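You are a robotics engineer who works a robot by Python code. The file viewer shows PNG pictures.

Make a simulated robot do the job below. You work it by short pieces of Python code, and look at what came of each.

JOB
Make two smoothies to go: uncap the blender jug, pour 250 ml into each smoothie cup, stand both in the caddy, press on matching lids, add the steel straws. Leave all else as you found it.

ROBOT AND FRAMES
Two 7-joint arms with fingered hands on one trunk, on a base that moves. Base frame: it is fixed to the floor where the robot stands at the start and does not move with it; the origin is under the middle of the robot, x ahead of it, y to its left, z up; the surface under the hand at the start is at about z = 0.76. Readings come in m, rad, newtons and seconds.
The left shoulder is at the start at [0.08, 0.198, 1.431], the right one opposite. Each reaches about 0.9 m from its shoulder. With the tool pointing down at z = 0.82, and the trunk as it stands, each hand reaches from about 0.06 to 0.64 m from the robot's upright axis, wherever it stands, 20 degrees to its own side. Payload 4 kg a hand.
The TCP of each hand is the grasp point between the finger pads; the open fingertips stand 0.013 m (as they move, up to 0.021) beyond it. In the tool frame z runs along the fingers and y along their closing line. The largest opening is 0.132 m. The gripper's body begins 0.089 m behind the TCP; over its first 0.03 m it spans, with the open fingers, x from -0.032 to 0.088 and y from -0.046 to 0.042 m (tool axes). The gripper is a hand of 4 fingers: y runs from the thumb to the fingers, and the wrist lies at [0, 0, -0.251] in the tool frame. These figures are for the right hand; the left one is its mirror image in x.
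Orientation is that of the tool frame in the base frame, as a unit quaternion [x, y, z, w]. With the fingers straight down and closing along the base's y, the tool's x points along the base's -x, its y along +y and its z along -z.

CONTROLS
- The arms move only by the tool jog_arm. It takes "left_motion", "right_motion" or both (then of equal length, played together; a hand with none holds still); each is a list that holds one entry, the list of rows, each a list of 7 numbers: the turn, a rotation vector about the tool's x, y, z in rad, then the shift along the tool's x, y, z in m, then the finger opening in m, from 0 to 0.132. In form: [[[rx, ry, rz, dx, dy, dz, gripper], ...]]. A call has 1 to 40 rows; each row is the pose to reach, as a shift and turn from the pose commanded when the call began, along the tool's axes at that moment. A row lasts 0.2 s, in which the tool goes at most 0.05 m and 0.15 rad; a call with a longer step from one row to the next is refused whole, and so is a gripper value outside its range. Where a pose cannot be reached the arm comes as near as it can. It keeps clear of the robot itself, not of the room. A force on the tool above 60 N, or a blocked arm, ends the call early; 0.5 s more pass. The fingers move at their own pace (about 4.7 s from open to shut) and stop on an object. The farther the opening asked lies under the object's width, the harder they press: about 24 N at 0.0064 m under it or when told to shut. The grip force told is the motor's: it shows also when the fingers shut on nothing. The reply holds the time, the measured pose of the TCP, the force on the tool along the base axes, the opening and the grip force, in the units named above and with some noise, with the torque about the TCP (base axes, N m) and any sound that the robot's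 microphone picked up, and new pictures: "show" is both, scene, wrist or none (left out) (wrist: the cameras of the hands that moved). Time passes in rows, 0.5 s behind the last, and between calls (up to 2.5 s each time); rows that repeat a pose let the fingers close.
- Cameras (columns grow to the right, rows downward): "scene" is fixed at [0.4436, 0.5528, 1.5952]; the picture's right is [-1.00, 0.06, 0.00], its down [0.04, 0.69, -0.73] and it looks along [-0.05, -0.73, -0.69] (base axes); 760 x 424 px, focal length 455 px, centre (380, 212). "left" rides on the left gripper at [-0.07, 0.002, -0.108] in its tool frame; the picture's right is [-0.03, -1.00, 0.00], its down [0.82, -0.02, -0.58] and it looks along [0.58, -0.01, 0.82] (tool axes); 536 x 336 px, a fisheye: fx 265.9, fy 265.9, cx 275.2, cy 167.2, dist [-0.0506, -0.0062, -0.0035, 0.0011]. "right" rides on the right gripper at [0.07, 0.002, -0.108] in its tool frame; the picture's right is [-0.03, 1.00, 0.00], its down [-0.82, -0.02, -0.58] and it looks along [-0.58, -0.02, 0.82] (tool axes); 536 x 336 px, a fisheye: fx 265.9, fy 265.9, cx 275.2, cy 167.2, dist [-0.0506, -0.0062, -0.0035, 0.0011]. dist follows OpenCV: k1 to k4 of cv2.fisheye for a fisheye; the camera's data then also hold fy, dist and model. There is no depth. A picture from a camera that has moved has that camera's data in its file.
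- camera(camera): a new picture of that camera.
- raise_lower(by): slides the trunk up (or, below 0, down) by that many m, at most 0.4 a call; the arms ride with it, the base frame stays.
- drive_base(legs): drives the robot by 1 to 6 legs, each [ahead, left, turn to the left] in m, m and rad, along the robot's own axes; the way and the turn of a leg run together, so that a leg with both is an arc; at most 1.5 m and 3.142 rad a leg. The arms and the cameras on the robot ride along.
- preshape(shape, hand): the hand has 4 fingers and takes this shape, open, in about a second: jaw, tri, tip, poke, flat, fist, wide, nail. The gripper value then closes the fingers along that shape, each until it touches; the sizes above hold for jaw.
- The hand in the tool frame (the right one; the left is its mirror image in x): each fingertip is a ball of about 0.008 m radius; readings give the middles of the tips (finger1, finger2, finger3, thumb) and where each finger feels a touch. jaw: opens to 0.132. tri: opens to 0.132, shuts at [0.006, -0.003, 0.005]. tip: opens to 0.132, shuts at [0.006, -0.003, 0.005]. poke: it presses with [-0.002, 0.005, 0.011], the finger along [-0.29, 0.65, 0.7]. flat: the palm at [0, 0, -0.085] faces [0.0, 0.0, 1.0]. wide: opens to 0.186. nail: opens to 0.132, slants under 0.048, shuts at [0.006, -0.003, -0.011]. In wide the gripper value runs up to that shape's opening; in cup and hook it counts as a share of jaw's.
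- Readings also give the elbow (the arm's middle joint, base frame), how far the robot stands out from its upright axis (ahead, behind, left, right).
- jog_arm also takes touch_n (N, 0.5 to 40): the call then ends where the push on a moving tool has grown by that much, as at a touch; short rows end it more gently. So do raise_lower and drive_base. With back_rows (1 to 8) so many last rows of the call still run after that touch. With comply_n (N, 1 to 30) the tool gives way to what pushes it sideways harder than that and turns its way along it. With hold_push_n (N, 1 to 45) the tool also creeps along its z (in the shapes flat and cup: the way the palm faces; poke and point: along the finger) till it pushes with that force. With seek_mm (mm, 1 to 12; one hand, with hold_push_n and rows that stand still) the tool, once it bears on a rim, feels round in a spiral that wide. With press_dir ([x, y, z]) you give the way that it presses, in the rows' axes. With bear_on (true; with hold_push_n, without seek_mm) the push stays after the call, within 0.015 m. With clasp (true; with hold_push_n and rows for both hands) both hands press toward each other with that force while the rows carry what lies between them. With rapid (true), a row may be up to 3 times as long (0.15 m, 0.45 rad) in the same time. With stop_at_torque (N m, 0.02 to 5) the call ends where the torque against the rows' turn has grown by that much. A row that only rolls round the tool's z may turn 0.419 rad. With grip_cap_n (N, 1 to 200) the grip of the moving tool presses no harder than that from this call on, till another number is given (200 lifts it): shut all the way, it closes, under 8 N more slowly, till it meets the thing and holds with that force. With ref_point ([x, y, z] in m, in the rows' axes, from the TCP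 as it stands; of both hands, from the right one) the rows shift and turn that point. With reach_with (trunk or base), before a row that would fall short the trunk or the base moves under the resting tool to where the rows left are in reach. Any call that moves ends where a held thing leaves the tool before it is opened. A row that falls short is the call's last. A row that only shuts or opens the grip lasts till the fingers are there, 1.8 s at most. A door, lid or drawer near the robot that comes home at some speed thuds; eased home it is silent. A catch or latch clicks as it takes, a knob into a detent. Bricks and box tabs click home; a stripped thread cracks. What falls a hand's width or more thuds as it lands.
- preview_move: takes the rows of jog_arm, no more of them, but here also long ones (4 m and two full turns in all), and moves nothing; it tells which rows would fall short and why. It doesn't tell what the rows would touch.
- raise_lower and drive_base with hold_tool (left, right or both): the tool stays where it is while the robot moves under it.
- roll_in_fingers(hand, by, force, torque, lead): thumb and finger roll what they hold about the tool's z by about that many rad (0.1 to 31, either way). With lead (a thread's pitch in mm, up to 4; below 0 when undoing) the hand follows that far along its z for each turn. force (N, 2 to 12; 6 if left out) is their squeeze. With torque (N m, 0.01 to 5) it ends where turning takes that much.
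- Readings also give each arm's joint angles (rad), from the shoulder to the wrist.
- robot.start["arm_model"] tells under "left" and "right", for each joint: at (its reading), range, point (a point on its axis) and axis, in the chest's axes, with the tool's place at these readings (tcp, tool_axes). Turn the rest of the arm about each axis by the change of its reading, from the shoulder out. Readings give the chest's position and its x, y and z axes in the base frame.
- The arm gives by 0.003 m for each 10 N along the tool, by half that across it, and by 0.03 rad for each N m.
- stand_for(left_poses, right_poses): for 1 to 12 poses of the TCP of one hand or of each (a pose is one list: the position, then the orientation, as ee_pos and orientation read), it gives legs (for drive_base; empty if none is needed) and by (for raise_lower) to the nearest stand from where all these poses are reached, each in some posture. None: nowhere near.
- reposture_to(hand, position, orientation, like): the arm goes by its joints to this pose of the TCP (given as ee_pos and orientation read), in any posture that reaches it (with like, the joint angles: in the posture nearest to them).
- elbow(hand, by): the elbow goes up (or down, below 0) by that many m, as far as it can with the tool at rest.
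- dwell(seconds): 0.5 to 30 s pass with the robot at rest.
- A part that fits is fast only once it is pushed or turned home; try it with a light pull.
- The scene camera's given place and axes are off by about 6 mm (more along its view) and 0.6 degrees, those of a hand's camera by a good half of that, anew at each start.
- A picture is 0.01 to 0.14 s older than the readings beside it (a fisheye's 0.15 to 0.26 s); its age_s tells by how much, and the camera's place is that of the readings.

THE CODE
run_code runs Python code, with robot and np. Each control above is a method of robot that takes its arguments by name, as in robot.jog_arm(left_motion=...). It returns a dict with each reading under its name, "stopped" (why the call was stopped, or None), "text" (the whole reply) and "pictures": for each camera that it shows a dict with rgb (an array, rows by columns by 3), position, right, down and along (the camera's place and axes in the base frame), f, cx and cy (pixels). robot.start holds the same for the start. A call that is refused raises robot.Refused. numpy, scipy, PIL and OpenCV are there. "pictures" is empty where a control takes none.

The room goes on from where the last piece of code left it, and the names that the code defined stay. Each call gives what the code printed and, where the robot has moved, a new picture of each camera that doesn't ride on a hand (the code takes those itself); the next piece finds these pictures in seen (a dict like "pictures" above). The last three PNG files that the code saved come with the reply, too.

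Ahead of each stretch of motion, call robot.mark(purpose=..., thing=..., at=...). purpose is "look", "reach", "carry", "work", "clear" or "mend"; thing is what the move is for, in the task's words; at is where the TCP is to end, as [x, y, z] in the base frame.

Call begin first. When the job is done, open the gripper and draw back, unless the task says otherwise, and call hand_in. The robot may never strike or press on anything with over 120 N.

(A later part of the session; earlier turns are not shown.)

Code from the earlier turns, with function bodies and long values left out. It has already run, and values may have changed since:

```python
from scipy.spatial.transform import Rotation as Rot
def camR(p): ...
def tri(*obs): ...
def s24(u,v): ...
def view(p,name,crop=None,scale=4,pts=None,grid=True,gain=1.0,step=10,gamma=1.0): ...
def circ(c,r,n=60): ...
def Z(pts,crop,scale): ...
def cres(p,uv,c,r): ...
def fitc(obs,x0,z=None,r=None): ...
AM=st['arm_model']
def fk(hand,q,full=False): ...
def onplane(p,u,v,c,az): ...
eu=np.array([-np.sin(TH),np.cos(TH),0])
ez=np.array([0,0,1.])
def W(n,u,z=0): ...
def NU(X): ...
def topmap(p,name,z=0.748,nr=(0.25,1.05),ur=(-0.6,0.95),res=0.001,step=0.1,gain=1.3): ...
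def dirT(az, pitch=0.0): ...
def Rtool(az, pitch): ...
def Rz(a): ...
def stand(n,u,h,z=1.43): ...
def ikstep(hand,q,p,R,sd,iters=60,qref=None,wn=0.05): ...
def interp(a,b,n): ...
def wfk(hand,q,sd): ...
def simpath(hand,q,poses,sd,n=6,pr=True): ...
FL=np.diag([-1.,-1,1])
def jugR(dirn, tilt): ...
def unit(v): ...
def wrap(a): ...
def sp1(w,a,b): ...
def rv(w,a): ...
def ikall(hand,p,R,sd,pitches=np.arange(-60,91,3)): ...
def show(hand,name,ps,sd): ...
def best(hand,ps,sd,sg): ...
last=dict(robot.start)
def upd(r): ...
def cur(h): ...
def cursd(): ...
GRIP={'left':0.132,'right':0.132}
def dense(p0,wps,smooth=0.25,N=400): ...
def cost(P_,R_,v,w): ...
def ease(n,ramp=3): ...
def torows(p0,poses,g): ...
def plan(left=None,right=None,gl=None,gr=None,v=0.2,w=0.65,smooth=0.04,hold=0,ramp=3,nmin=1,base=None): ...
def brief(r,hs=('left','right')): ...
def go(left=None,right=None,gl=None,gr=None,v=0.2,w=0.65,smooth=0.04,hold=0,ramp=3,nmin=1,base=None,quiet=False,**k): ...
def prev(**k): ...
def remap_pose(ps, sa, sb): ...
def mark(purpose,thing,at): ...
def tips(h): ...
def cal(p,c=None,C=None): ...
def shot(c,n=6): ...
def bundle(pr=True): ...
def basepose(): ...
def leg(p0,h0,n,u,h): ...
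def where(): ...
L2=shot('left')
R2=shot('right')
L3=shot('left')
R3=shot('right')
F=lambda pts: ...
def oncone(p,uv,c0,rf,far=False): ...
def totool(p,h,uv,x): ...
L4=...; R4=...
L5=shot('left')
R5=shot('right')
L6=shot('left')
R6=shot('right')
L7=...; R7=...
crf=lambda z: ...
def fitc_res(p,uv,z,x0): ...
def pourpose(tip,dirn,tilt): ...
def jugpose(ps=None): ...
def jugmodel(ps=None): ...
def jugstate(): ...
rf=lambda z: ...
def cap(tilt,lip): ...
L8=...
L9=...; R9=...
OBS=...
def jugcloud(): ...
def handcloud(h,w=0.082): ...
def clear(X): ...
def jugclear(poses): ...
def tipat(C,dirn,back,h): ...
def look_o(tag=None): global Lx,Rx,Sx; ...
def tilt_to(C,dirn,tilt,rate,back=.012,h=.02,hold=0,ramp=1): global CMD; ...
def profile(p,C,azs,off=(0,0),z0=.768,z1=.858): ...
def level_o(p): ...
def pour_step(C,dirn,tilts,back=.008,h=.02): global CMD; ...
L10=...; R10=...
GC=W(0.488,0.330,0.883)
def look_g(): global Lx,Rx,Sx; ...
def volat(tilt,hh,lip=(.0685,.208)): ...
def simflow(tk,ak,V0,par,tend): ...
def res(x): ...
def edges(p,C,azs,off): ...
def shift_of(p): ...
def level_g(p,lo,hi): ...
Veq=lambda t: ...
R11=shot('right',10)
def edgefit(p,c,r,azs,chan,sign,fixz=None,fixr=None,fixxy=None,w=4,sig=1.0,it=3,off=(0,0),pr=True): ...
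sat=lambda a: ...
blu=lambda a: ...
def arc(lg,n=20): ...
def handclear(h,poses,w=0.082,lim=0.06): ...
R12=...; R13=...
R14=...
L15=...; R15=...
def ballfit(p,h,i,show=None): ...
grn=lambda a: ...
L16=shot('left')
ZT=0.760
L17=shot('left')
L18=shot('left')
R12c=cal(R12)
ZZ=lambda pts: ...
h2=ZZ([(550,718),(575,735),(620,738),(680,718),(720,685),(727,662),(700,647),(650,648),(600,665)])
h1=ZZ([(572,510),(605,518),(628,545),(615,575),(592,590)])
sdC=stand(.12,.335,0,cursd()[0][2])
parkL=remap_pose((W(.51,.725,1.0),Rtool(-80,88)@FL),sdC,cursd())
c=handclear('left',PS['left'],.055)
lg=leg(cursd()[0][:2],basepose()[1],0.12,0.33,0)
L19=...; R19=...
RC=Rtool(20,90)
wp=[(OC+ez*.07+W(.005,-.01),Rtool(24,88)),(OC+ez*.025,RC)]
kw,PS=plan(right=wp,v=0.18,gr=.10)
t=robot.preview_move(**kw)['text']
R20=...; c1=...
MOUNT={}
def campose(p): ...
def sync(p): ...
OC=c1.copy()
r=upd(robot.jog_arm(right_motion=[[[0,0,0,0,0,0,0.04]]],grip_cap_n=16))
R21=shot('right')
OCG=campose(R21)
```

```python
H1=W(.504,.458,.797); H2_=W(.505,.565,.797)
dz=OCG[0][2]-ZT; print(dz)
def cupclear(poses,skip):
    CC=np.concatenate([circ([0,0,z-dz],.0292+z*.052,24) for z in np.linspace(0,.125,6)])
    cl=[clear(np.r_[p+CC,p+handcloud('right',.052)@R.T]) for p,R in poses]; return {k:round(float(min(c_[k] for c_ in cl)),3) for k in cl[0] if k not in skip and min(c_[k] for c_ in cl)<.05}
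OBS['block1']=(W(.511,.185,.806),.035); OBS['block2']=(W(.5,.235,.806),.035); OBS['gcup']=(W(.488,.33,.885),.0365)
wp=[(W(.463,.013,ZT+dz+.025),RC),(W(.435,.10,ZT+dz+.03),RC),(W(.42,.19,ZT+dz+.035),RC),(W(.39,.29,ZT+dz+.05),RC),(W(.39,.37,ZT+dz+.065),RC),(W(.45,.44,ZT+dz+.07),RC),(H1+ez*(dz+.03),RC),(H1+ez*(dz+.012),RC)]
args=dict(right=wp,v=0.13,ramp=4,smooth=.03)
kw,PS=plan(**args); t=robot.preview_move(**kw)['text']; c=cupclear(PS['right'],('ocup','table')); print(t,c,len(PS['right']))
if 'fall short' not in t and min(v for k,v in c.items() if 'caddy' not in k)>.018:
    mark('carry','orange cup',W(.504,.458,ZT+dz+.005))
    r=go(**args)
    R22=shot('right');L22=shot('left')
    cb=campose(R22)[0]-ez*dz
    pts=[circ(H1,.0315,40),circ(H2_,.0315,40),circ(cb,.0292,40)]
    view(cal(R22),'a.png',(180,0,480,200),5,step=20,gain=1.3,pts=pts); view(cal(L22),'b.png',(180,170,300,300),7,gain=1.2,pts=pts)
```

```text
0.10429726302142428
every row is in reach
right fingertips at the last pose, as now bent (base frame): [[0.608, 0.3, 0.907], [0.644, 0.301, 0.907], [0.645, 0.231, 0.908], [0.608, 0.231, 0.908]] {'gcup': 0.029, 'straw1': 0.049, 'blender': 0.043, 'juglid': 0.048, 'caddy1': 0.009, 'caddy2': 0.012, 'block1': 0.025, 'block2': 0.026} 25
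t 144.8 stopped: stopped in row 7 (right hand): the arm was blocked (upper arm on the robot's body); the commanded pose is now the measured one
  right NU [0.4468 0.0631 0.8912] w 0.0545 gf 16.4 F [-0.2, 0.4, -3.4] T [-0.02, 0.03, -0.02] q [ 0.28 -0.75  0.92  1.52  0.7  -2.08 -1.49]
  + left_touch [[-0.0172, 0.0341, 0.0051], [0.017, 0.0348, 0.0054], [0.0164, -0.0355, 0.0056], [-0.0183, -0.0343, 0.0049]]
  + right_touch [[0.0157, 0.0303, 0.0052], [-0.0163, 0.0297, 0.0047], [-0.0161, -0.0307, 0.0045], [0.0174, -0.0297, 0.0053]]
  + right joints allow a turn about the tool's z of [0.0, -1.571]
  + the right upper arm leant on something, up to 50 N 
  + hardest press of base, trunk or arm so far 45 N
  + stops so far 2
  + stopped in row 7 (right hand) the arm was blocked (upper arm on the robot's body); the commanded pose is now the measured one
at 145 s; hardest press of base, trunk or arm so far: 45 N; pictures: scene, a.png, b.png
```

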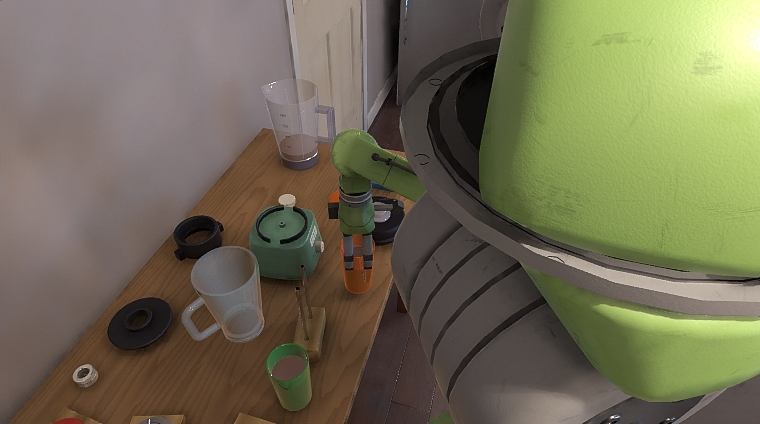

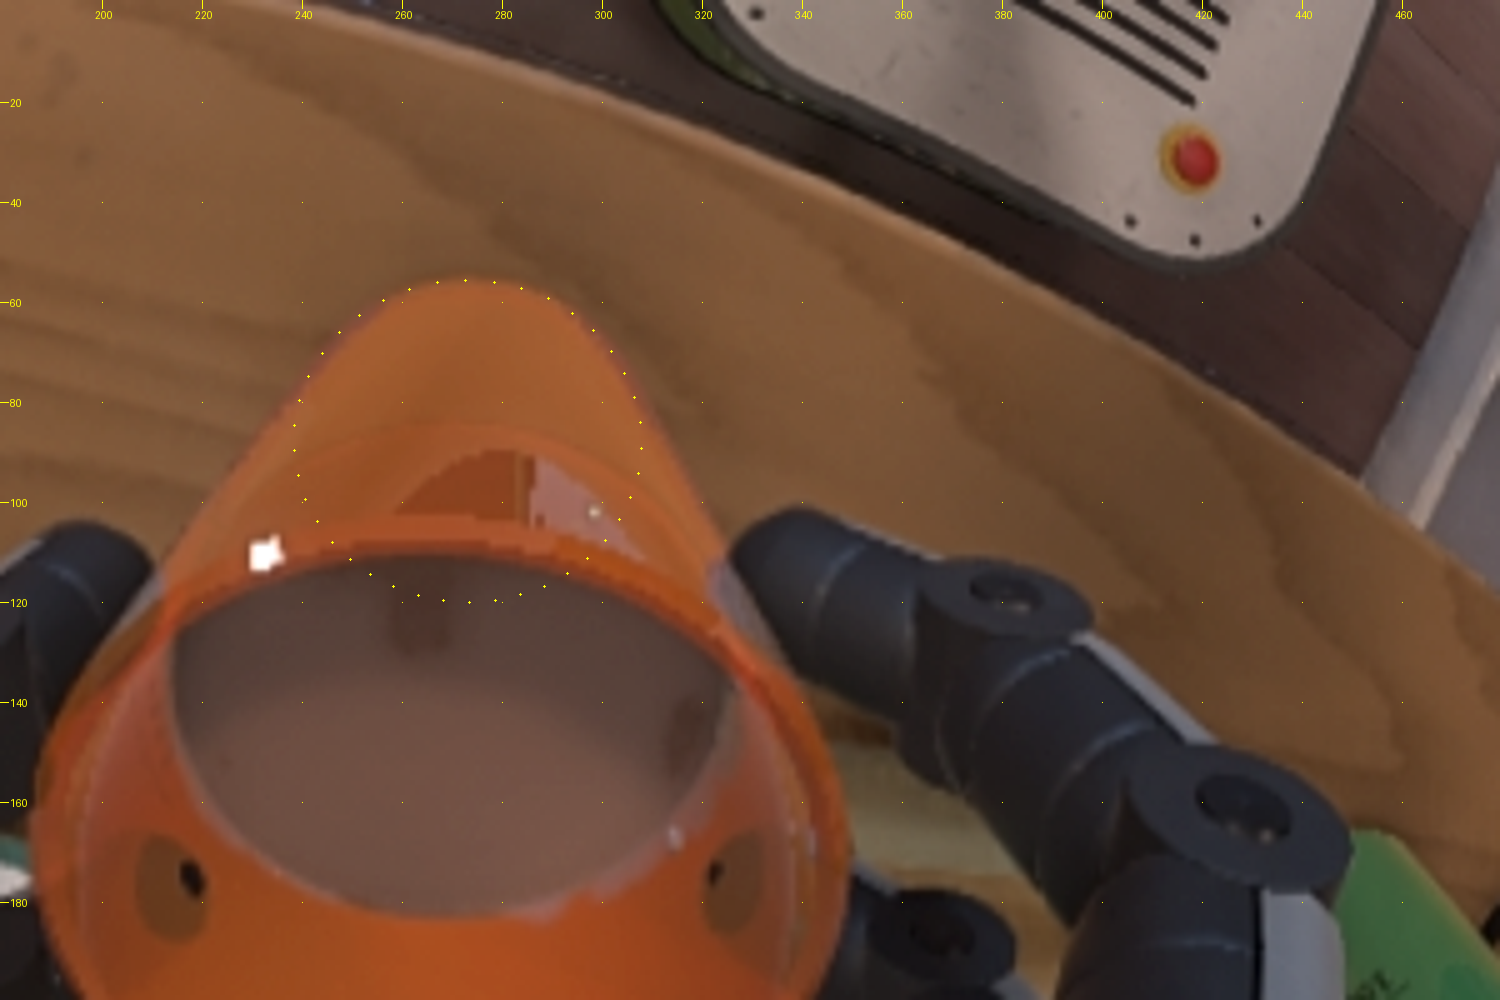

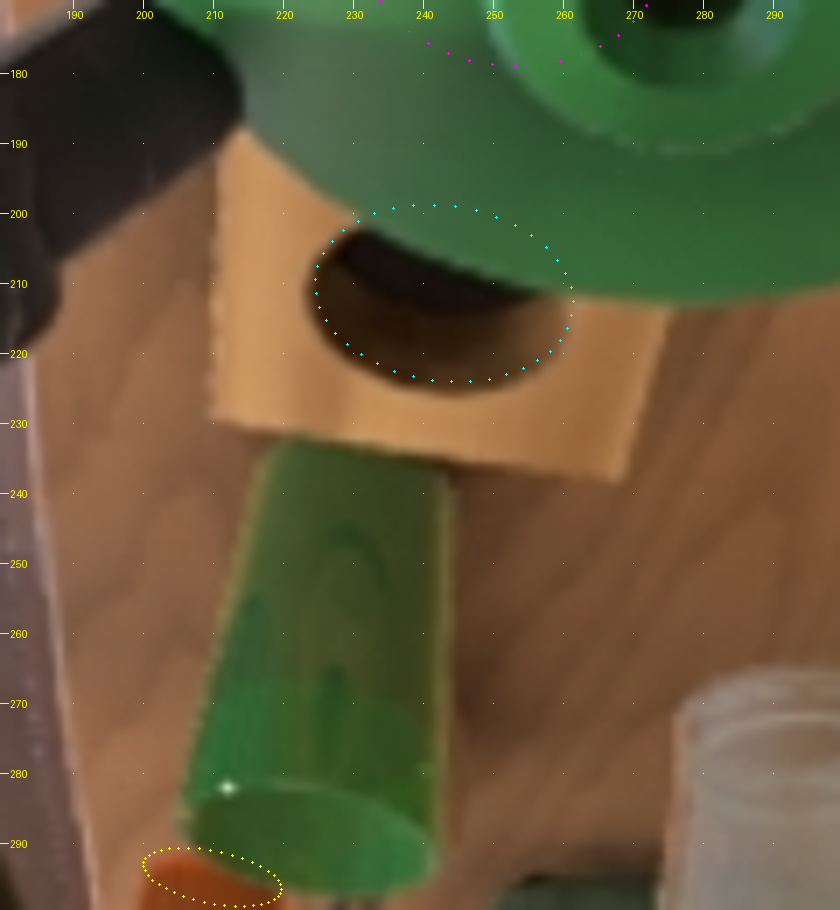

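```python
mark('mend','orange cup',cur('right')[0])
r=upd(robot.drive_base(legs=[[-0.115,0.0,0.0]],hold_tool='both')); brief(r); where()
def armcheck(h,poses,sd=None,q=None):
    sd=sd or cursd(); q=np.array(last[h+'_joint angles']) if q is None else q; s=1 if h=='left' else -1; m3=m4=9; e=0; q2=9; ze=9
    for ps in poses:
        for k in range(2): q,a,b=ikstep(h,q,*ps,sd)
        e=max(e,a+b*.1); pts=fk(h,q,True)[2]; q2=min(q2,q[1]); ze=min(ze,pts[3][2]+sd[0][2])
        if pts[2][1]*s<.25: m3=min(m3,pts[2][0])
        if pts[3][1]*s<.25: m4=min(m4,pts[3][0])
    return dict(j3x=round(float(m3),3),elbx=round(float(m4),3),q2=round(float(q2),2),elbz=round(float(ze),2),err=round(float(e),4),q=q.round(2))
wp=[(W(.44,.11,ZT+dz+.03),RC),(W(.42,.19,ZT+dz+.035),RC),(W(.392,.29,ZT+dz+.05),RC),(W(.392,.37,ZT+dz+.065),RC),(W(.45,.44,ZT+dz+.07),RC),(H1+ez*(dz+.03),RC),(H1+ez*(dz+.012),RC)]
args=dict(right=wp,v=0.13,ramp=4,smooth=.03)
kw,PS=plan(**args); t=robot.preview_move(**kw)['text']; c=cupclear(PS['right'],('ocup','table')); print(t,c,len(PS['right']))
print(armcheck('right',PS['right']+[(H1+ez*(dz-.035),RC)]))
```

```text
t 148.6 stopped: None
  left NU [0.5094 0.7225 1.0012] w 0.0633 gf 23.9 F [-0.4, -0.7, -0.7] T [-0.03, 0.0, 0.02] q [ 0.44  0.09  0.82  1.    1.   -2.48 -2.43]
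  right NU [0.448  0.0643 0.8916] w 0.0542 gf 16.0 F [-0.3, 1.4, -2.9] T [0.03, -0.02, 0.02] q [ 0.19 -0.35  0.88  1.16  0.7  -2.08 -1.4 ]
  + left_touch [[-0.0164, 0.0334, 0.0047], [0.0174, 0.0345, 0.0051], [0.0179, -0.0358, 0.006], [-0.0184, -0.0358, 0.0042]]
  + right_touch [[0.0163, 0.0307, 0.0057], [-0.0169, 0.0303, 0.0051], [-0.0162, -0.0308, 0.0052], [0.0169, -0.0295, 0.0054]]
  + the right upper arm leant on something, up to 28 N 
  + hardest press of base, trunk or arm so far 45 N
  + stops so far 2
chest NU [0.0063 0.3295 1.4258] heading 0.4 [0.1168, 0.3087, -0.333]
every row is in reach
right fingertips at the last pose, as now bent (base frame): [[0.609, 0.299, 0.908], [0.645, 0.3, 0.908], [0.646, 0.23, 0.908], [0.609, 0.23, 0.908]] {'gcup': 0.027, 'straw1': 0.047, 'straw2': 0.049, 'caddy1': 0.009, 'caddy2': 0.012, 'block1': 0.023, 'block2': 0.025} 23
{'j3x': -0.0, 'elbx': 0.108, 'q2': -0.52, 'elbz': 1.14, 'err': 0.0, 'q': array([-0.66,  0.5 ,  0.41,  0.51,  0.51, -1.69, -0.74])}
at 149 s; hardest press of base, trunk or arm so far: 45 N; pictures: scene
```

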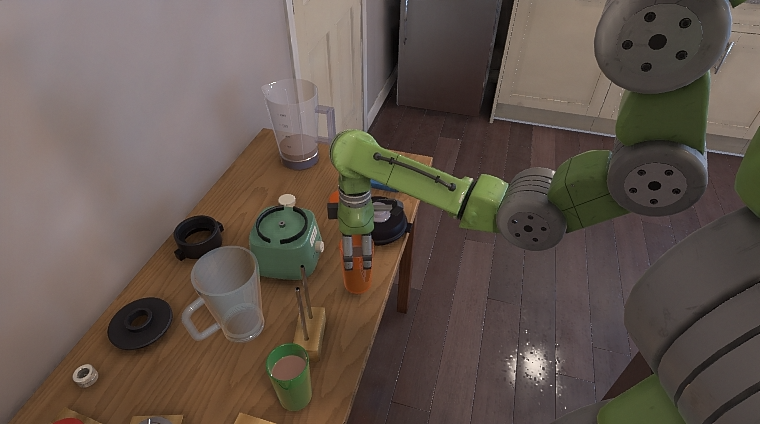

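```python
mark('carry','orange cup',W(.504,.458,ZT+dz+.005))
r=go(**args)
R22=shot('right');L23=shot('left')
cb=campose(R22)[0]+campose(R22)[1][:,2]*dz; print(NU(cb),NU(campose(R22)[1][:,2]))
pts=[circ(H1,.0315,40),circ(H2_,.0315,40),circ(cb,.0292,40)]
view(cal(R22),'a.png',(180,0,480,200),5,step=20,gain=1.3,pts=pts); view(cal(L23),'b.png',(180,170,300,300),7,gain=1.2,pts=pts)
```

```text
t 153.9 stopped: None
  right NU [0.5047 0.4577 0.9135] w 0.0543 gf 16.3 F [-0.3, -0.8, -4.2] T [0.02, -0.03, -0.04] q [-0.66  0.38  0.62  0.53  0.59 -1.86 -0.67]
  + left_touch [[-0.0177, 0.0347, 0.0045], [0.0174, 0.0348, 0.0051], [0.0172, -0.0357, 0.0064], [-0.0179, -0.0349, 0.0044]]
  + right_touch [[0.016, 0.0295, 0.0058], [-0.0171, 0.0306, 0.0048], [-0.0155, -0.0303, 0.0042], [0.0173, -0.0302, 0.0042]]
  + right joints allow a turn about the tool's z of [3.665, -2.269]
  + hardest press of base, trunk or arm so far 45 N
  + stops so far 2
[0.5051 0.4578 0.8094] [ 0.0002 -0.0017 -1.    ]
at 154 s; hardest press of base, trunk or arm so far: 45 N; pictures: scene, a.png, b.png
```

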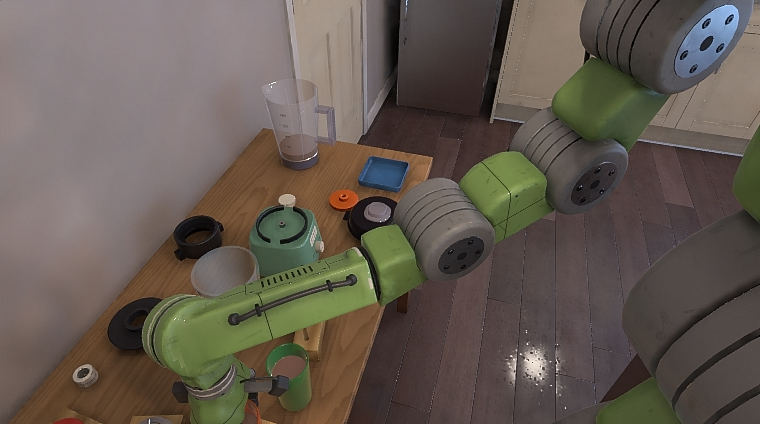

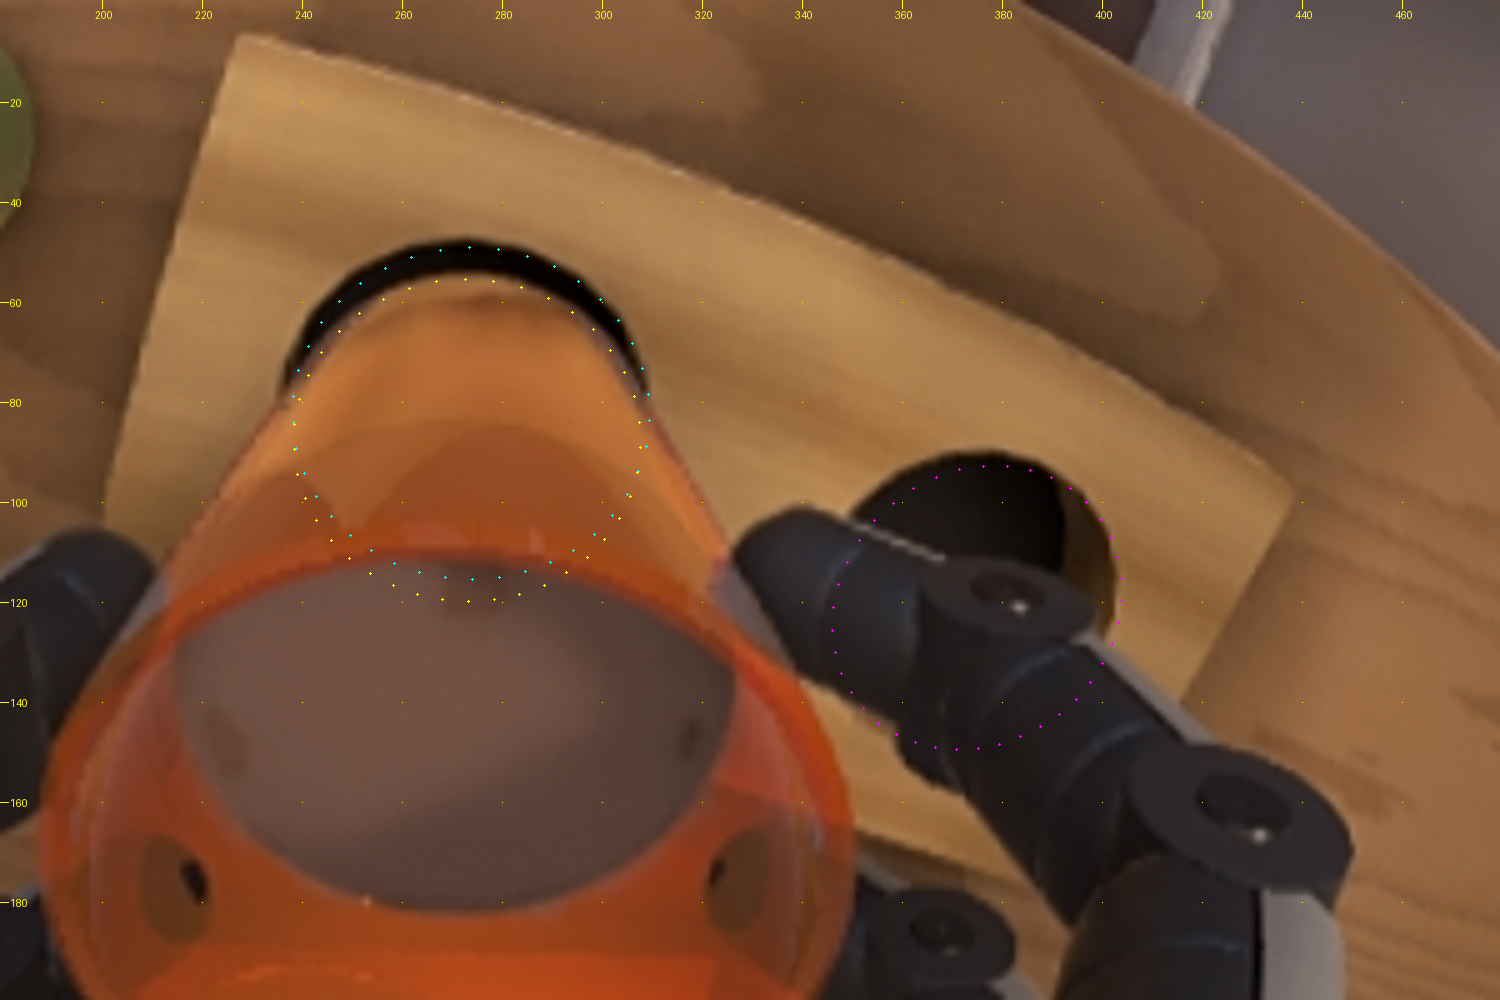

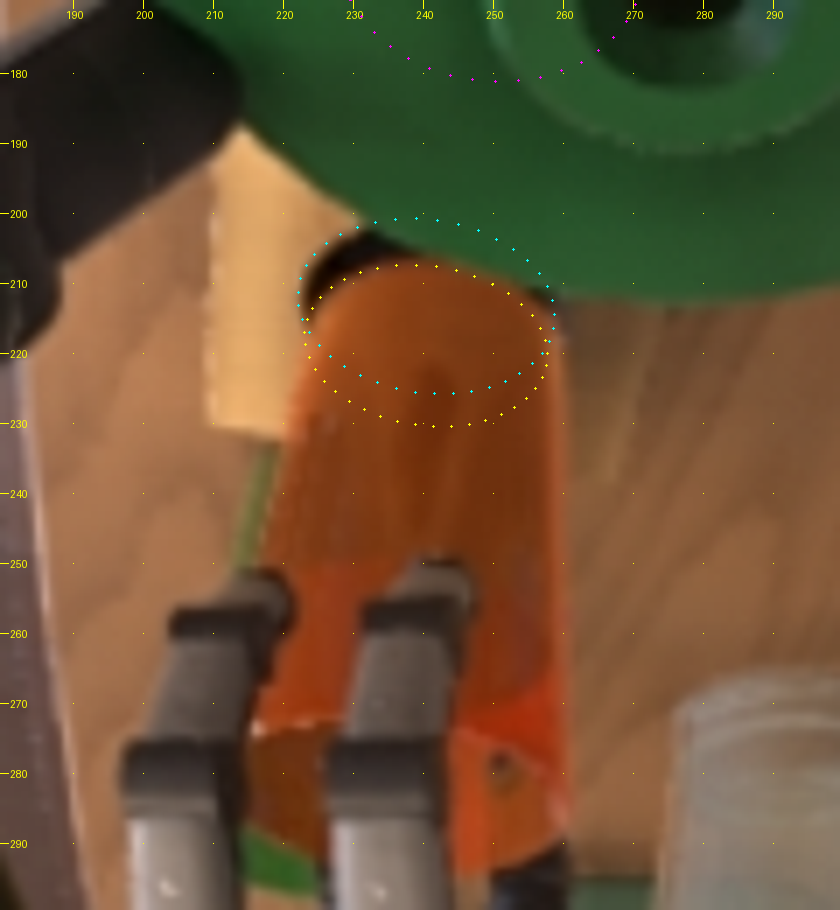

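```python
lum=lambda a:a.mean(2)
ch,rh,_=edgefit(R22,H1,.032,np.arange(125,280,5),lum,1,fixz=.797,w=4)
ch2,rh2,_=edgefit(R22,H2_-W(.002,.003),.032,np.arange(105,235,5),lum,1,fixz=.797,fixr=rh,w=4)
cbb,_,e=fitc([(cal(R22),Z([(330,335),(360,306),(410,281),(465,272),(520,280),(575,303),(610,340)],(180,0),5))],[*cb,.0292],z=cb[2],r=.0297); print(NU(cbb),e)
sync(R22); d=(ch-cbb)*[1,1,0]; print('shift',NU(d)); pR=cur('right')
if np.linalg.norm(d)<.004:
    r=go(right=[(pR[0]+d-ez*.006,RC),(pR[0]+d-ez*.055,RC)],v=0.025,ramp=1,smooth=0,touch_n=4)
    R23=shot('right');L24=shot('left')
    view(cal(R23),'a.png',(180,0,480,260),4,step=20,gain=1.3); view(cal(L24),'b.png',(180,170,300,300),7,gain=1.2)
```

```text
fit NU [0.5044 0.4567 0.797 ] r 0.0328 rms 0.19 n 31
fit NU [0.5048 0.5616 0.797 ] r 0.0328 rms 0.15 n 26
[0.5043 0.4578 0.8094] 0.19
shift [ 0.     -0.0011 -0.    ]
t 156.5 stopped: stopped in row 11 (right hand): the force on the tool changed by as much as was asked; the commanded pose now lies on the row's line, as far along as the tool got
  right NU [0.5043 0.4566 0.8764] w 0.0545 gf 16.1 F [-0.1, -0.3, -1.9] T [0.02, 0.02, -0.01] q [-0.65  0.44  0.5   0.5   0.53 -1.72 -0.73]
  + left_touch [[-0.0158, 0.0336, 0.0046], [0.0175, 0.0348, 0.0048], [0.0164, -0.0366, 0.0057], [-0.018, -0.0346, 0.0044]]
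  + right_touch [[0.0163, 0.0306, 0.005], [-0.0174, 0.0308, 0.0049], [-0.0166, -0.0297, 0.0053], [0.0171, -0.0295, 0.0038]]
  + right joints allow a turn about the tool's z of [3.84, -2.269]
  + hardest press of base, trunk or arm so far 45 N
  + stops so far 2
  + stopped in row 11 (right hand) the force on the tool changed by as much as was asked; the commanded pose now lies on the row's line, as far along as the tool got
at 156 s; hardest press of base, trunk or arm so far: 45 N; pictures: scene, a.png, b.png
```

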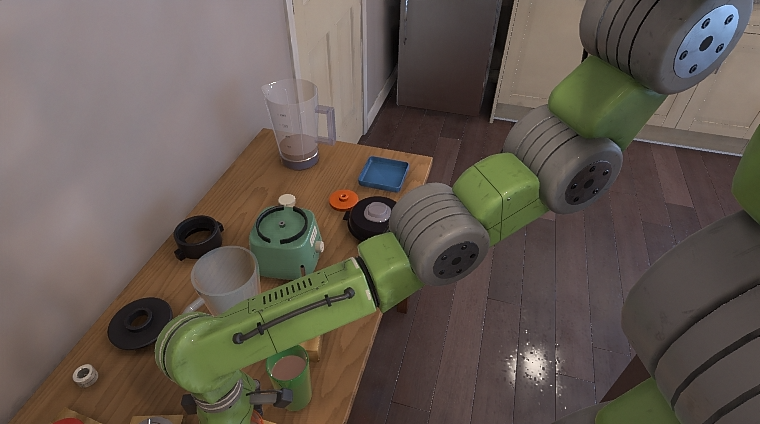

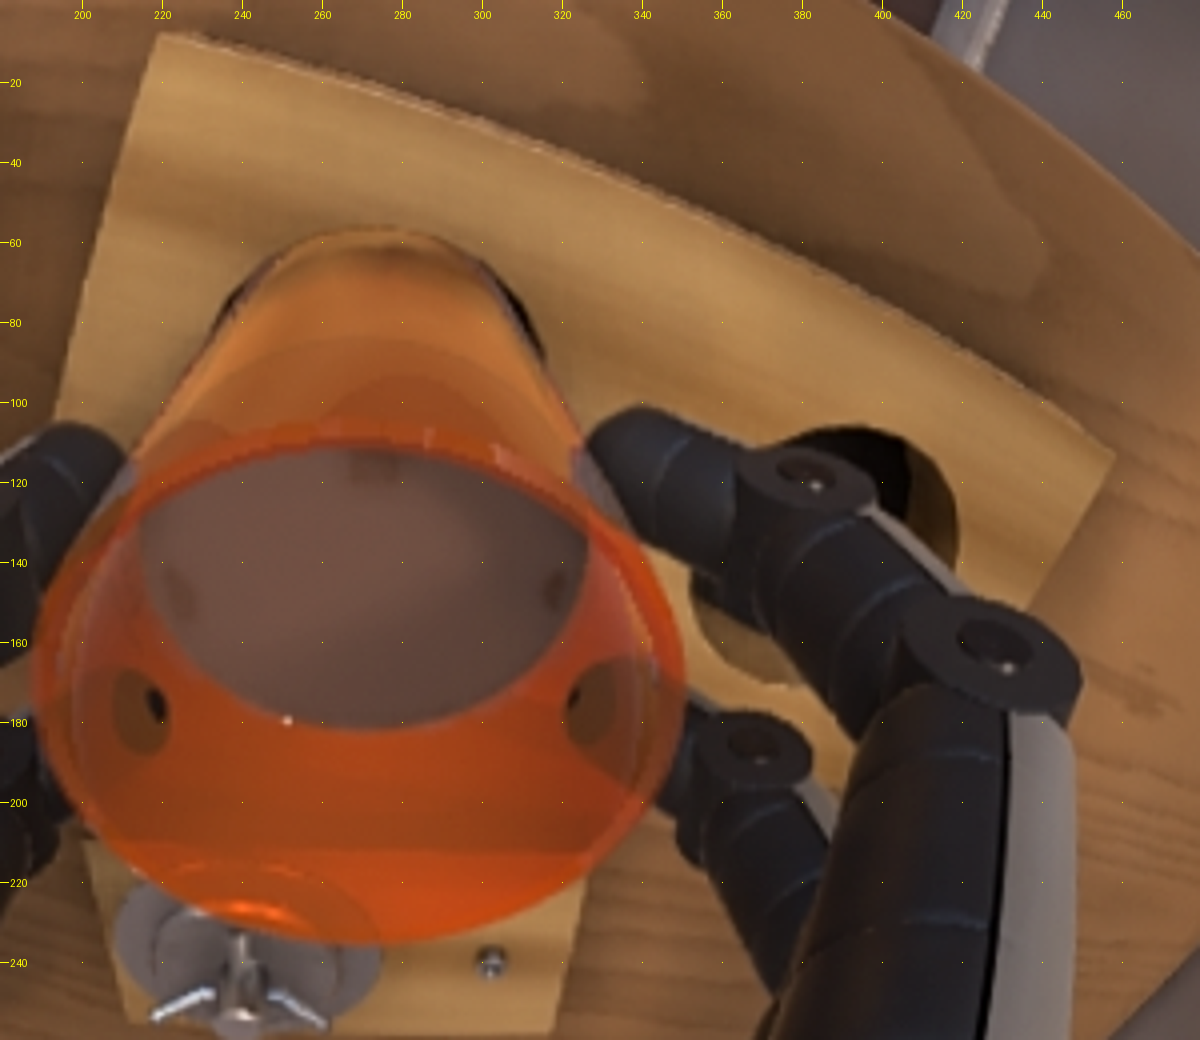

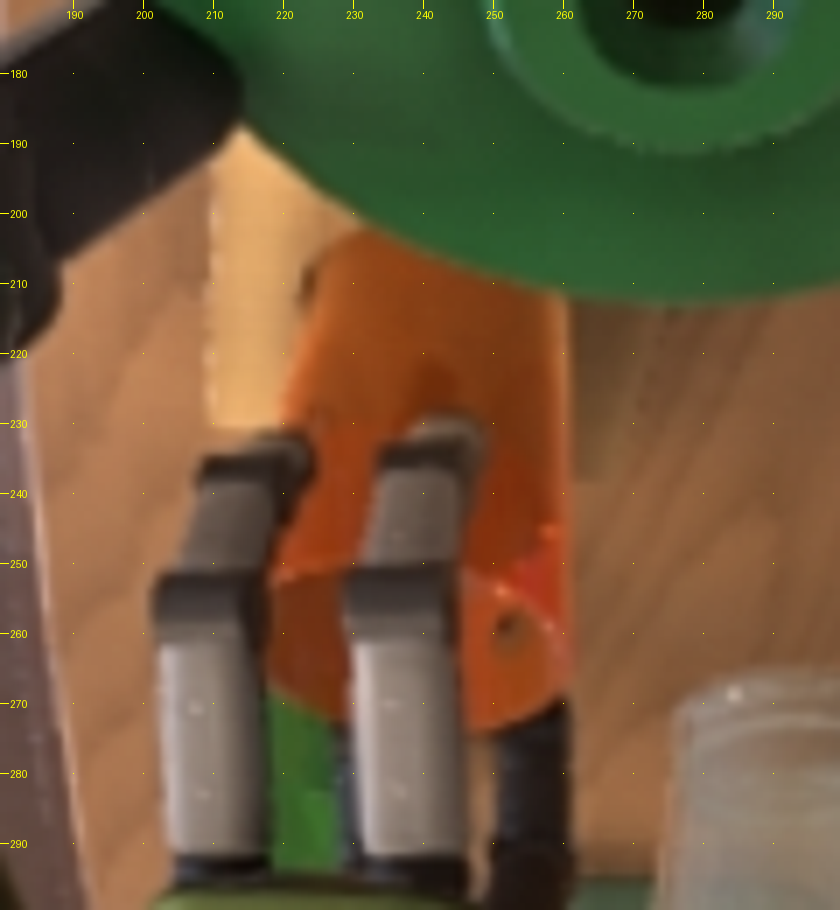

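```python
OC2=np.r_[cur('right')[0][:2],.8955]; H1=ch.copy(); H2_=ch2.copy()
OBS['ocup']=(OC2,.0365); GC=W(.488,.33,.885)
def links(h,q,sd):
    m=AM[h]; R=np.eye(3); axs=[]
    for i in range(7):
        a=unit(m['axis'][i]); axs.append(sd[1]@R@a); R=R@rv(a,q[i]-m['at'][i])
    p,Rt_,pts=wfk(h,q,sd); a6=axs[5]*np.sign(axs[5]@axs[6]); s=-1 if h=='left' else 1
    S_=[(pts[5]+a6*.055,.05),(pts[5],.05),(pts[3],.07),(pts[2],.08),(p-Rt_[:,2]*.18,.045),(p-Rt_[:,2]*.115,.058),(p-Rt_[:,2]*.04,.06),(p+Rt_@[s*.07,0,-.115],.025)]
    S_+=[(pts[3]+(pts[5]+a6*.04-pts[3])*f,.048) for f in (.3,.5,.7,.85)]
    return np.array([x[0] for x in S_]),np.array([x[1] for x in S_])
def gap(qL_,qR_,sd):
    a,ra=links('left',qL_,sd); b,rb=links('right',qR_,sd); G=np.linalg.norm(a[:,None]-b[None],axis=2)-ra[:,None]-rb[None]
    return round(float(G.min()),3),tuple(int(i) for i in np.unravel_index(G.argmin(),G.shape)),'wall',round(float((.92-a@eu-ra).min()),3)
S23=shot('scene',2); view(cal(S23),'b.png',(100,200,400,424),4,step=50,pts=[links('right',np.array(last['right_joint angles']),cursd())[0]])
mark('clear','orange cup',OC2+ez*.03)
pR=cur('right')
r=upd(robot.jog_arm(right_motion=[[[0,0,0,0,0,0.0004,0.084]]])); GRIP['right']=.084; brief(r,['right'])
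mark('reach','green cup',GC-ez*.017)
wp=[(OC2+ez*.035,RC),(GC+ez*.047,RC),(GC+ez*.025,RC)]
kw,PS=plan(right=wp,v=.15,smooth=.02); t=robot.preview_move(**kw)['text']; print(t,handclear('right',PS['right'],.06),armcheck('right',PS['right']))
if 'fall short' not in t and last['right_width']>.075:
    r=go(right=wp,v=.15,smooth=.02)
    R24=shot('right')
    c1,r1,p1=edgefit(R24,GC,.0357,np.arange(-80,125,5),grn,-1,fixz=.885,w=8)
    view(cal(R24),'a.png',scale=2.5,step=50,gain=1.3,pts=[p1,circ([*c1[:2],ZT],.0292),circ(OC2,.0357),circ(H2_,.0328)])
    for zc in (1.22,1.27):
        sd=(np.r_[cursd()[0][:2],zc],cursd()[1])
        a=armcheck('right',interp(cur('right'),(H2_+ez*(dz+.02),RC),10),sd); print(zc,a,gap(np.array(last['left_joint angles']),a['q'],sd))
```

```text
t 158.9 stopped: None
  right NU [0.5046 0.4574 0.8774] w 0.0824 gf 0.1 F [0.3, -0.6, -0.2] T [0.01, 0.0, 0.03] q [-0.65  0.44  0.5   0.5   0.53 -1.72 -0.73]
  + left_touch [[-0.0172, 0.0336, 0.0057], [0.0172, 0.0344, 0.0047], [0.0165, -0.0363, 0.0053], [-0.018, -0.035, 0.0052]]
  + right joints allow a turn about the tool's z of [3.84, -2.269]
  + hardest press of base, trunk or arm so far 45 N
  + stops so far 2
every row is in reach
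right fingertips at the last pose, as now bent (base frame): [[0.55, 0.199, 0.902], [0.586, 0.199, 0.902], [0.587, 0.1, 0.903], [0.551, 0.099, 0.903]] {'ocup': 0.024, 'gcup': 0.026, 'straw2': 0.03} {'j3x': 0.068, 'elbx': 0.203, 'q2': -0.07, 'elbz': 1.17, 'err': 0.0, 'q': array([-0.45, -0.06,  0.9 ,  0.81,  0.68, -2.02, -0.79])}
t 161.4 stopped: None
  right NU [0.4855 0.3298 0.9085] w 0.0824 gf 0.0 F [0.2, -0.2, -0.1] T [0.0, 0.02, 0.02] q [-0.45 -0.08  0.92  0.79  0.67 -2.01 -0.79]
  + left_touch [[-0.0164, 0.0339, 0.0055], [0.0172, 0.0353, 0.0055], [0.0173, -0.0363, 0.0057], [-0.0181, -0.0351, 0.0054]]
  + right joints allow a turn about the tool's z of [3.84, -2.269]
  + hardest press of base, trunk or arm so far 45 N
  + stops so far 2
fit NU [0.4873 0.3283 0.885 ] r 0.0356 rms 0.21 n 41
1.22 {'j3x': 0.07, 'elbx': 0.218, 'q2': -0.06, 'elbz': 1.08, 'err': 0.0, 'q': array([-0.79,  0.83,  0.75,  0.21,  0.8 , -2.23, -0.32])} (0.028, (0, 5), 'wall', 0.099)
1.27 {'j3x': 0.065, 'elbx': 0.216, 'q2': -0.1, 'elbz': 1.1, 'err': 0.0, 'q': array([-0.79,  0.79,  0.65,  0.27,  0.73, -2.12, -0.39])} (0.039, (0, 4), 'wall', 0.099)
at 161 s; hardest press of base, trunk or arm so far: 45 N; pictures: scene, b.png, a.png
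```

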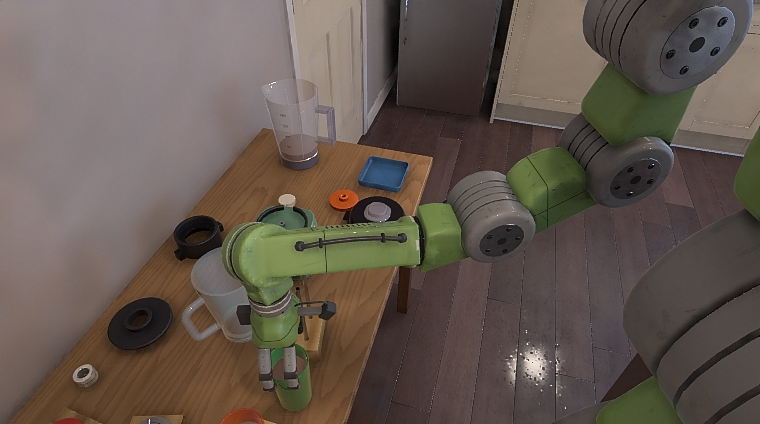

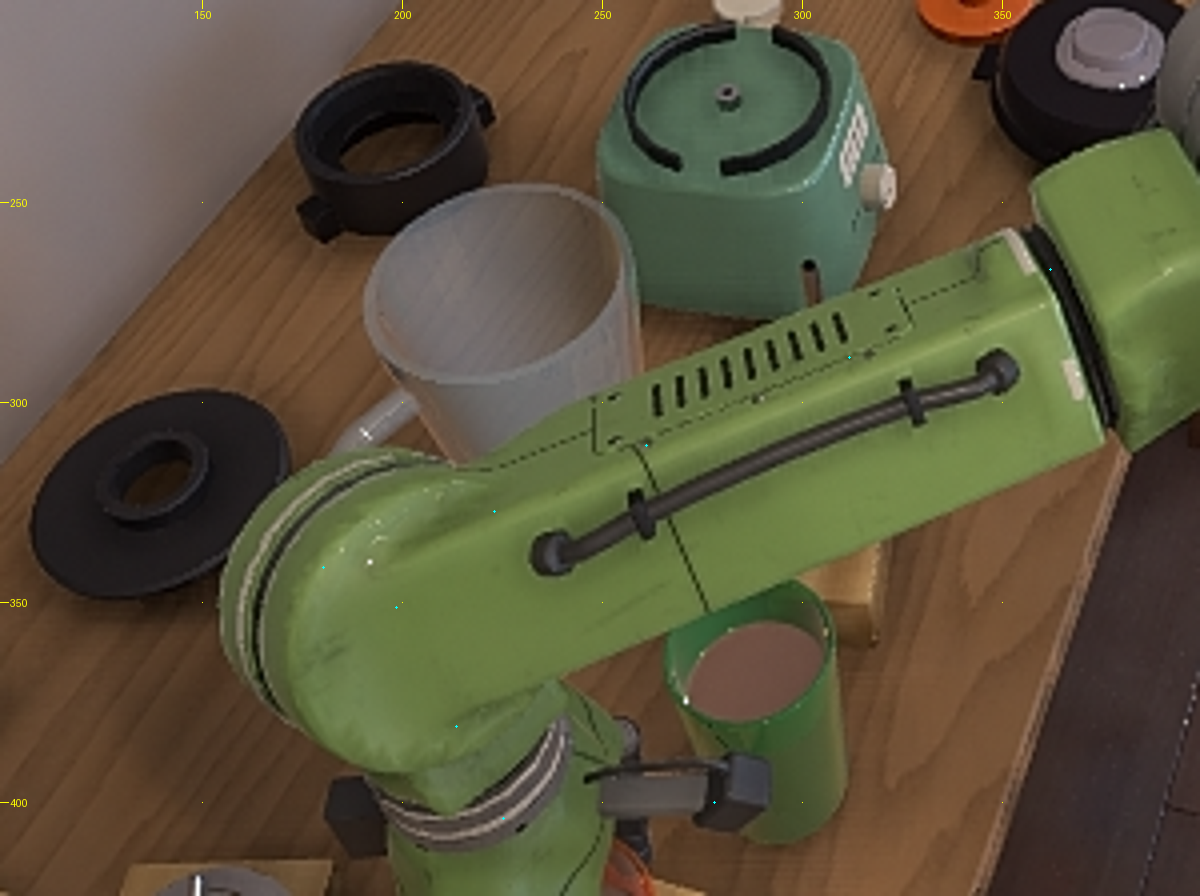

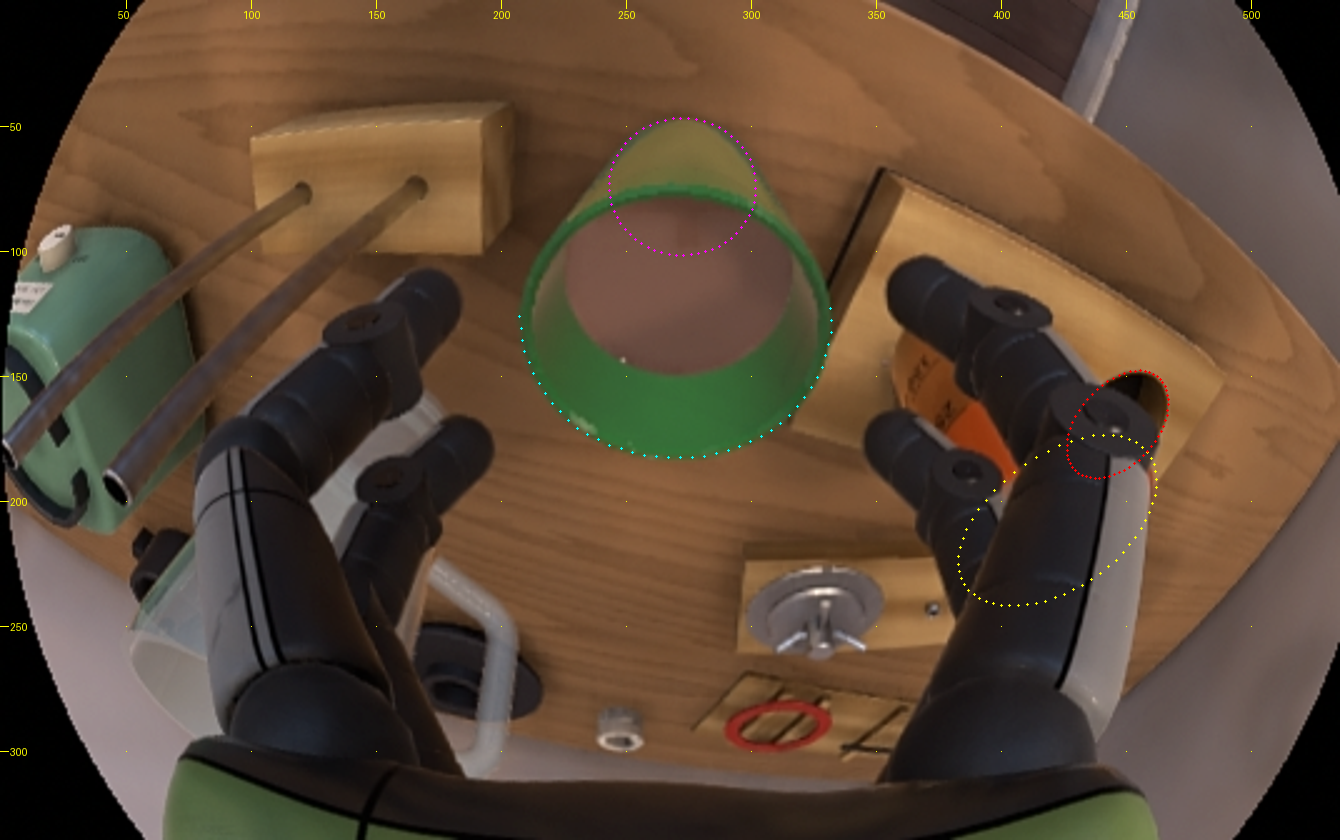

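```python
GC=c1.copy()
edgefit(R24,c1-ez*.036,.031,np.arange(-60,100,5),grn,1,fixxy=c1,fixr=.0311,w=6)
r=upd(robot.raise_lower(by=-0.14,hold_tool='right')); brief(r); where()
r=go(right=[(GC-ez*.018,RC)],v=0.08)
R25=shot('right',3); c1,r1,p1=edgefit(R25,GC,.0357,np.arange(-40,85,5),grn,-1,fixz=.885,fixr=.0357,w=8); print(NU(c1-campose(R25)[0]))
r=upd(robot.jog_arm(right_motion=[[[0,0,0,0,0,0,0.04]]],grip_cap_n=16)); GRIP['right']=0.04; brief(r,['right'])
dz=cur('right')[0][2]-ZT-.001
wp=[(W(.482,.33,ZT+dz+.045),RC),(W(.415,.385,ZT+dz+.06),RC),(W(.397,.46,ZT+dz+.06),RC),(W(.425,.54,ZT+dz+.06),RC),(H2_+ez*(dz+.022),RC),(H2_+ez*(dz+.012),RC)]
args=dict(right=wp,left=[(W(.51,.765,.94),Rtool(-80,90)@FL)],v=0.12,ramp=4,smooth=.025)
kw,PS=plan(**args); t=robot.preview_move(**kw)['text']; c=cupclear(PS['right'],('gcup','table')); print(t,c,len(PS['right']))
a=armcheck('right',PS['right']+[(H2_+ez*(dz-.03),RC)]); b=armcheck('left',PS['left']); g=gap(b['q'],a['q'],cursd()); print(a,b,g)
if 'fall short' not in t and c['ocup']>.018 and g[0]>.05 and g[3]>.04 and a['err']<.001 and last['right_gripper_force']>10:
    mark('carry','green cup',np.r_[H2_[:2],.877])
    r=go(**args)
    R26=shot('right');L26=shot('left')
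    cb=campose(R26)[0]+campose(R26)[1][:,2]*dz
    pts=[circ(H2_,.0328,40),circ(cb,.0292,40),circ(OC2,.0357)]
    view(cal(R26),'a.png',(100,0,400,200),5,step=20,gain=1.3,pts=pts); view(cal(L26),'b.png',scale=2.5,step=50,gain=1.2,pts=pts)
```

```text
fit NU [0.4873 0.3283 0.8524] r 0.0311 rms 0.18 n 32
t 166.9 stopped: None
  left NU [0.5085 0.7233 0.8749] w 0.0632 gf 23.3 F [1.2, -0.1, -0.4] T [0.0, 0.02, -0.01] q [ 0.44  0.14  0.66  1.11  1.   -2.48 -2.43]
  right NU [0.4862 0.3301 0.9095] w 0.0824 gf 0.1 F [-0.1, 0.1, -0.8] T [0.0, 0.01, -0.05] q [-0.45 -0.13  1.2   0.82  0.92 -2.42 -0.53]
  + left_touch [[-0.017, 0.0339, 0.0048], [0.0166, 0.0353, 0.005], [0.0164, -0.0358, 0.0057], [-0.0169, -0.0366, 0.0051]]
  + right hand out of reach, approached as far as the arm can row 1
  + hardest press of base, trunk or arm so far 45 N
  + stops so far 2
chest NU [0.0079 0.3304 1.3151] heading 0.4 [0.1167, 0.3087, -0.333]
t 168.3 stopped: None
  right NU [0.4883 0.3261 0.8675] w 0.0824 gf 0.1 F [-0.3, 0.0, -0.4] T [0.03, -0.01, 0.01] q [-0.44 -0.11  1.07  0.85  0.83 -2.28 -0.64]
  + left_touch [[-0.0174, 0.0342, 0.0048], [0.0172, 0.0347, 0.005], [0.0173, -0.0367, 0.0065], [-0.0168, -0.036, 0.0046]]
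  + right joints allow a turn about the tool's z of [3.84, -2.618]
  + hardest press of base, trunk or arm so far 45 N
  + stops so far 2
fit NU [0.4879 0.3287 0.885 ] r 0.0357 rms 0.15 n 25
[0.     0.0017 0.017 ]
t 169.8 stopped: None
  right NU [0.4882 0.3262 0.8671] w 0.0526 gf 15.2 F [0.5, 0.9, 1.0] T [0.02, 0.04, -0.01] q [-0.44 -0.11  1.07  0.85  0.83 -2.28 -0.64]
  + left_mean force [0.05, 0.09, -0.11]
  + left_touch [[-0.0168, 0.0334, 0.006], [0.0174, 0.0345, 0.005], [0.0165, -0.0361, 0.0057], [-0.0167, -0.0359, 0.0049]]
  + right_mean force [-0.01, 0.59, -0.32]
  + right_touch [[0.0157, 0.0317, 0.0053], [-0.0158, 0.0321, 0.0054], [-0.0166, -0.03, 0.0054], [0.0157, -0.0296, 0.0055]]
  + right joints allow a turn about the tool's z of [3.84, -2.618]
  + hardest press of base, trunk or arm so far 45 N
  + stops so far 2
every row is in reach
left fingertips at the last pose, as now bent (base frame): [[0.7, 0.575, 0.934], [0.692, 0.54, 0.934], [0.772, 0.527, 0.935], [0.777, 0.563, 0.935]]
right fingertips at the last pose, as now bent (base frame): [[0.644, 0.4, 0.91], [0.68, 0.401, 0.91], [0.681, 0.331, 0.91], [0.644, 0.33, 0.91]] {'ocup': 0.013, 'straw2': 0.035, 'caddy1': 0.009, 'caddy2': 0.009, 'block2': 0.027} 20
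{'j3x': 0.04, 'elbx': 0.172, 'q2': -0.29, 'elbz': 1.08, 'err': 0.0, 'q': array([-0.79,  0.84,  0.33,  0.37,  0.59, -1.87, -0.53])} {'j3x': 0.1, 'elbx': 9.0, 'q2': 0.14, 'elbz': 1.06, 'err': 0.0, 'q': array([ 0.5 ,  0.19,  0.84,  0.98,  1.14, -2.69, -2.33])} (0.076, (10, 1), 'wall', 0.062)
at 170 s; hardest press of base, trunk or arm so far: 45 N; pictures: scene
```

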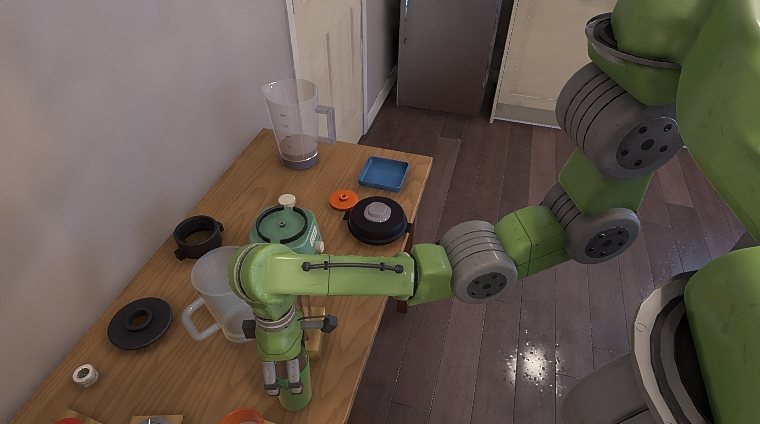

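```python
R25b=shot('right'); view(cal(R25b),'c.png',(330,120,470,280),6,gain=1.4)
RC2=Rtool(55,90)
wp=[(W(.482,.33,ZT+dz+.045),RC),(W(.415,.385,ZT+dz+.06),Rtool(28,90)),(W(.397,.46,ZT+dz+.06),Rtool(37,90)),(W(.425,.54,ZT+dz+.06),Rtool(46,90)),(H2_+ez*(dz+.022),RC2),(H2_+ez*(dz+.012),RC2)]
args=dict(right=wp,left=[(W(.51,.765,.94),Rtool(-80,90)@FL)],v=0.12,ramp=4,smooth=.025)
kw,PS=plan(**args); t=robot.preview_move(**kw)['text']; c=cupclear(PS['right'],('gcup','table')); print(t[:60],c,len(PS['right']))
a=armcheck('right',PS['right']+[(H2_+ez*(dz-.03),RC2)]); b=armcheck('left',PS['left']); g=gap(b['q'],a['q'],cursd()); print(a,b,g)
if 'fall short' not in t and c['ocup']>.018 and g[0]>.05 and g[3]>.04 and a['err']<.001 and last['right_gripper_force']>10:
    mark('carry','green cup',np.r_[H2_[:2],.877])
    r=go(**args)
    R26=shot('right');L26=shot('left')
    cb=campose(R26)[0]+campose(R26)[1][:,2]*dz
    pts=[circ(H2_,.0328,40),circ(cb,.0292,40),circ(OC2,.0357)]
    view(cal(R26),'a.png',(100,0,400,200),5,step=20,gain=1.3,pts=pts); view(cal(L26),'b.png',scale=2.5,step=50,gain=1.2,pts=pts)
```

```text
every row is in reach
left fingertips at the last pose, as n {'ocup': 0.019, 'straw2': 0.035, 'caddy1': 0.009, 'caddy2': 0.009, 'block2': 0.027} 20
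{'j3x': 0.041, 'elbx': 0.172, 'q2': -0.29, 'elbz': 1.08, 'err': 0.0, 'q': array([-0.79,  0.85,  0.28,  0.43,  0.61, -1.89, -1.12])} {'j3x': 0.1, 'elbx': 9.0, 'q2': 0.14, 'elbz': 1.06, 'err': 0.0, 'q': array([ 0.5 ,  0.19,  0.84,  0.98,  1.14, -2.69, -2.33])} (0.075, (10, 1), 'wall', 0.062)
t 175.1 stopped: None
  left NU [0.5107 0.7625 0.9394] w 0.0632 gf 24.2 F [-1.1, -0.9, -0.7] T [0.01, 0.05, -0.01] q [ 0.5   0.15  0.93  0.91  1.1  -2.64 -2.37]
  right NU [0.5044 0.5624 0.9154] w 0.0529 gf 16.3 F [0.3, 0.3, -3.9] T [-0.03, -0.03, 0.0] q [-0.8   0.8   0.44  0.43  0.69 -2.05 -1.04]
  + left_touch [[-0.0177, 0.0339, 0.005], [0.0177, 0.0338, 0.0051], [0.0168, -0.0358, 0.0063], [-0.0164, -0.0362, 0.005]]
  + right_touch [[0.0157, 0.0314, 0.0051], [-0.0168, 0.0322, 0.0051], [-0.0164, -0.0297, 0.0052], [0.0161, -0.0292, 0.0049]]
  + left joints allow a turn about the tool's z of [0.698, -5.76]
  + right joints allow a turn about the tool's z of [4.014, -1.92]
  + hardest press of base, trunk or arm so far 45 N
  + stops so far 2
at 175 s; hardest press of base, trunk or arm so far: 45 N; pictures: scene, c.png, a.png, b.png
```

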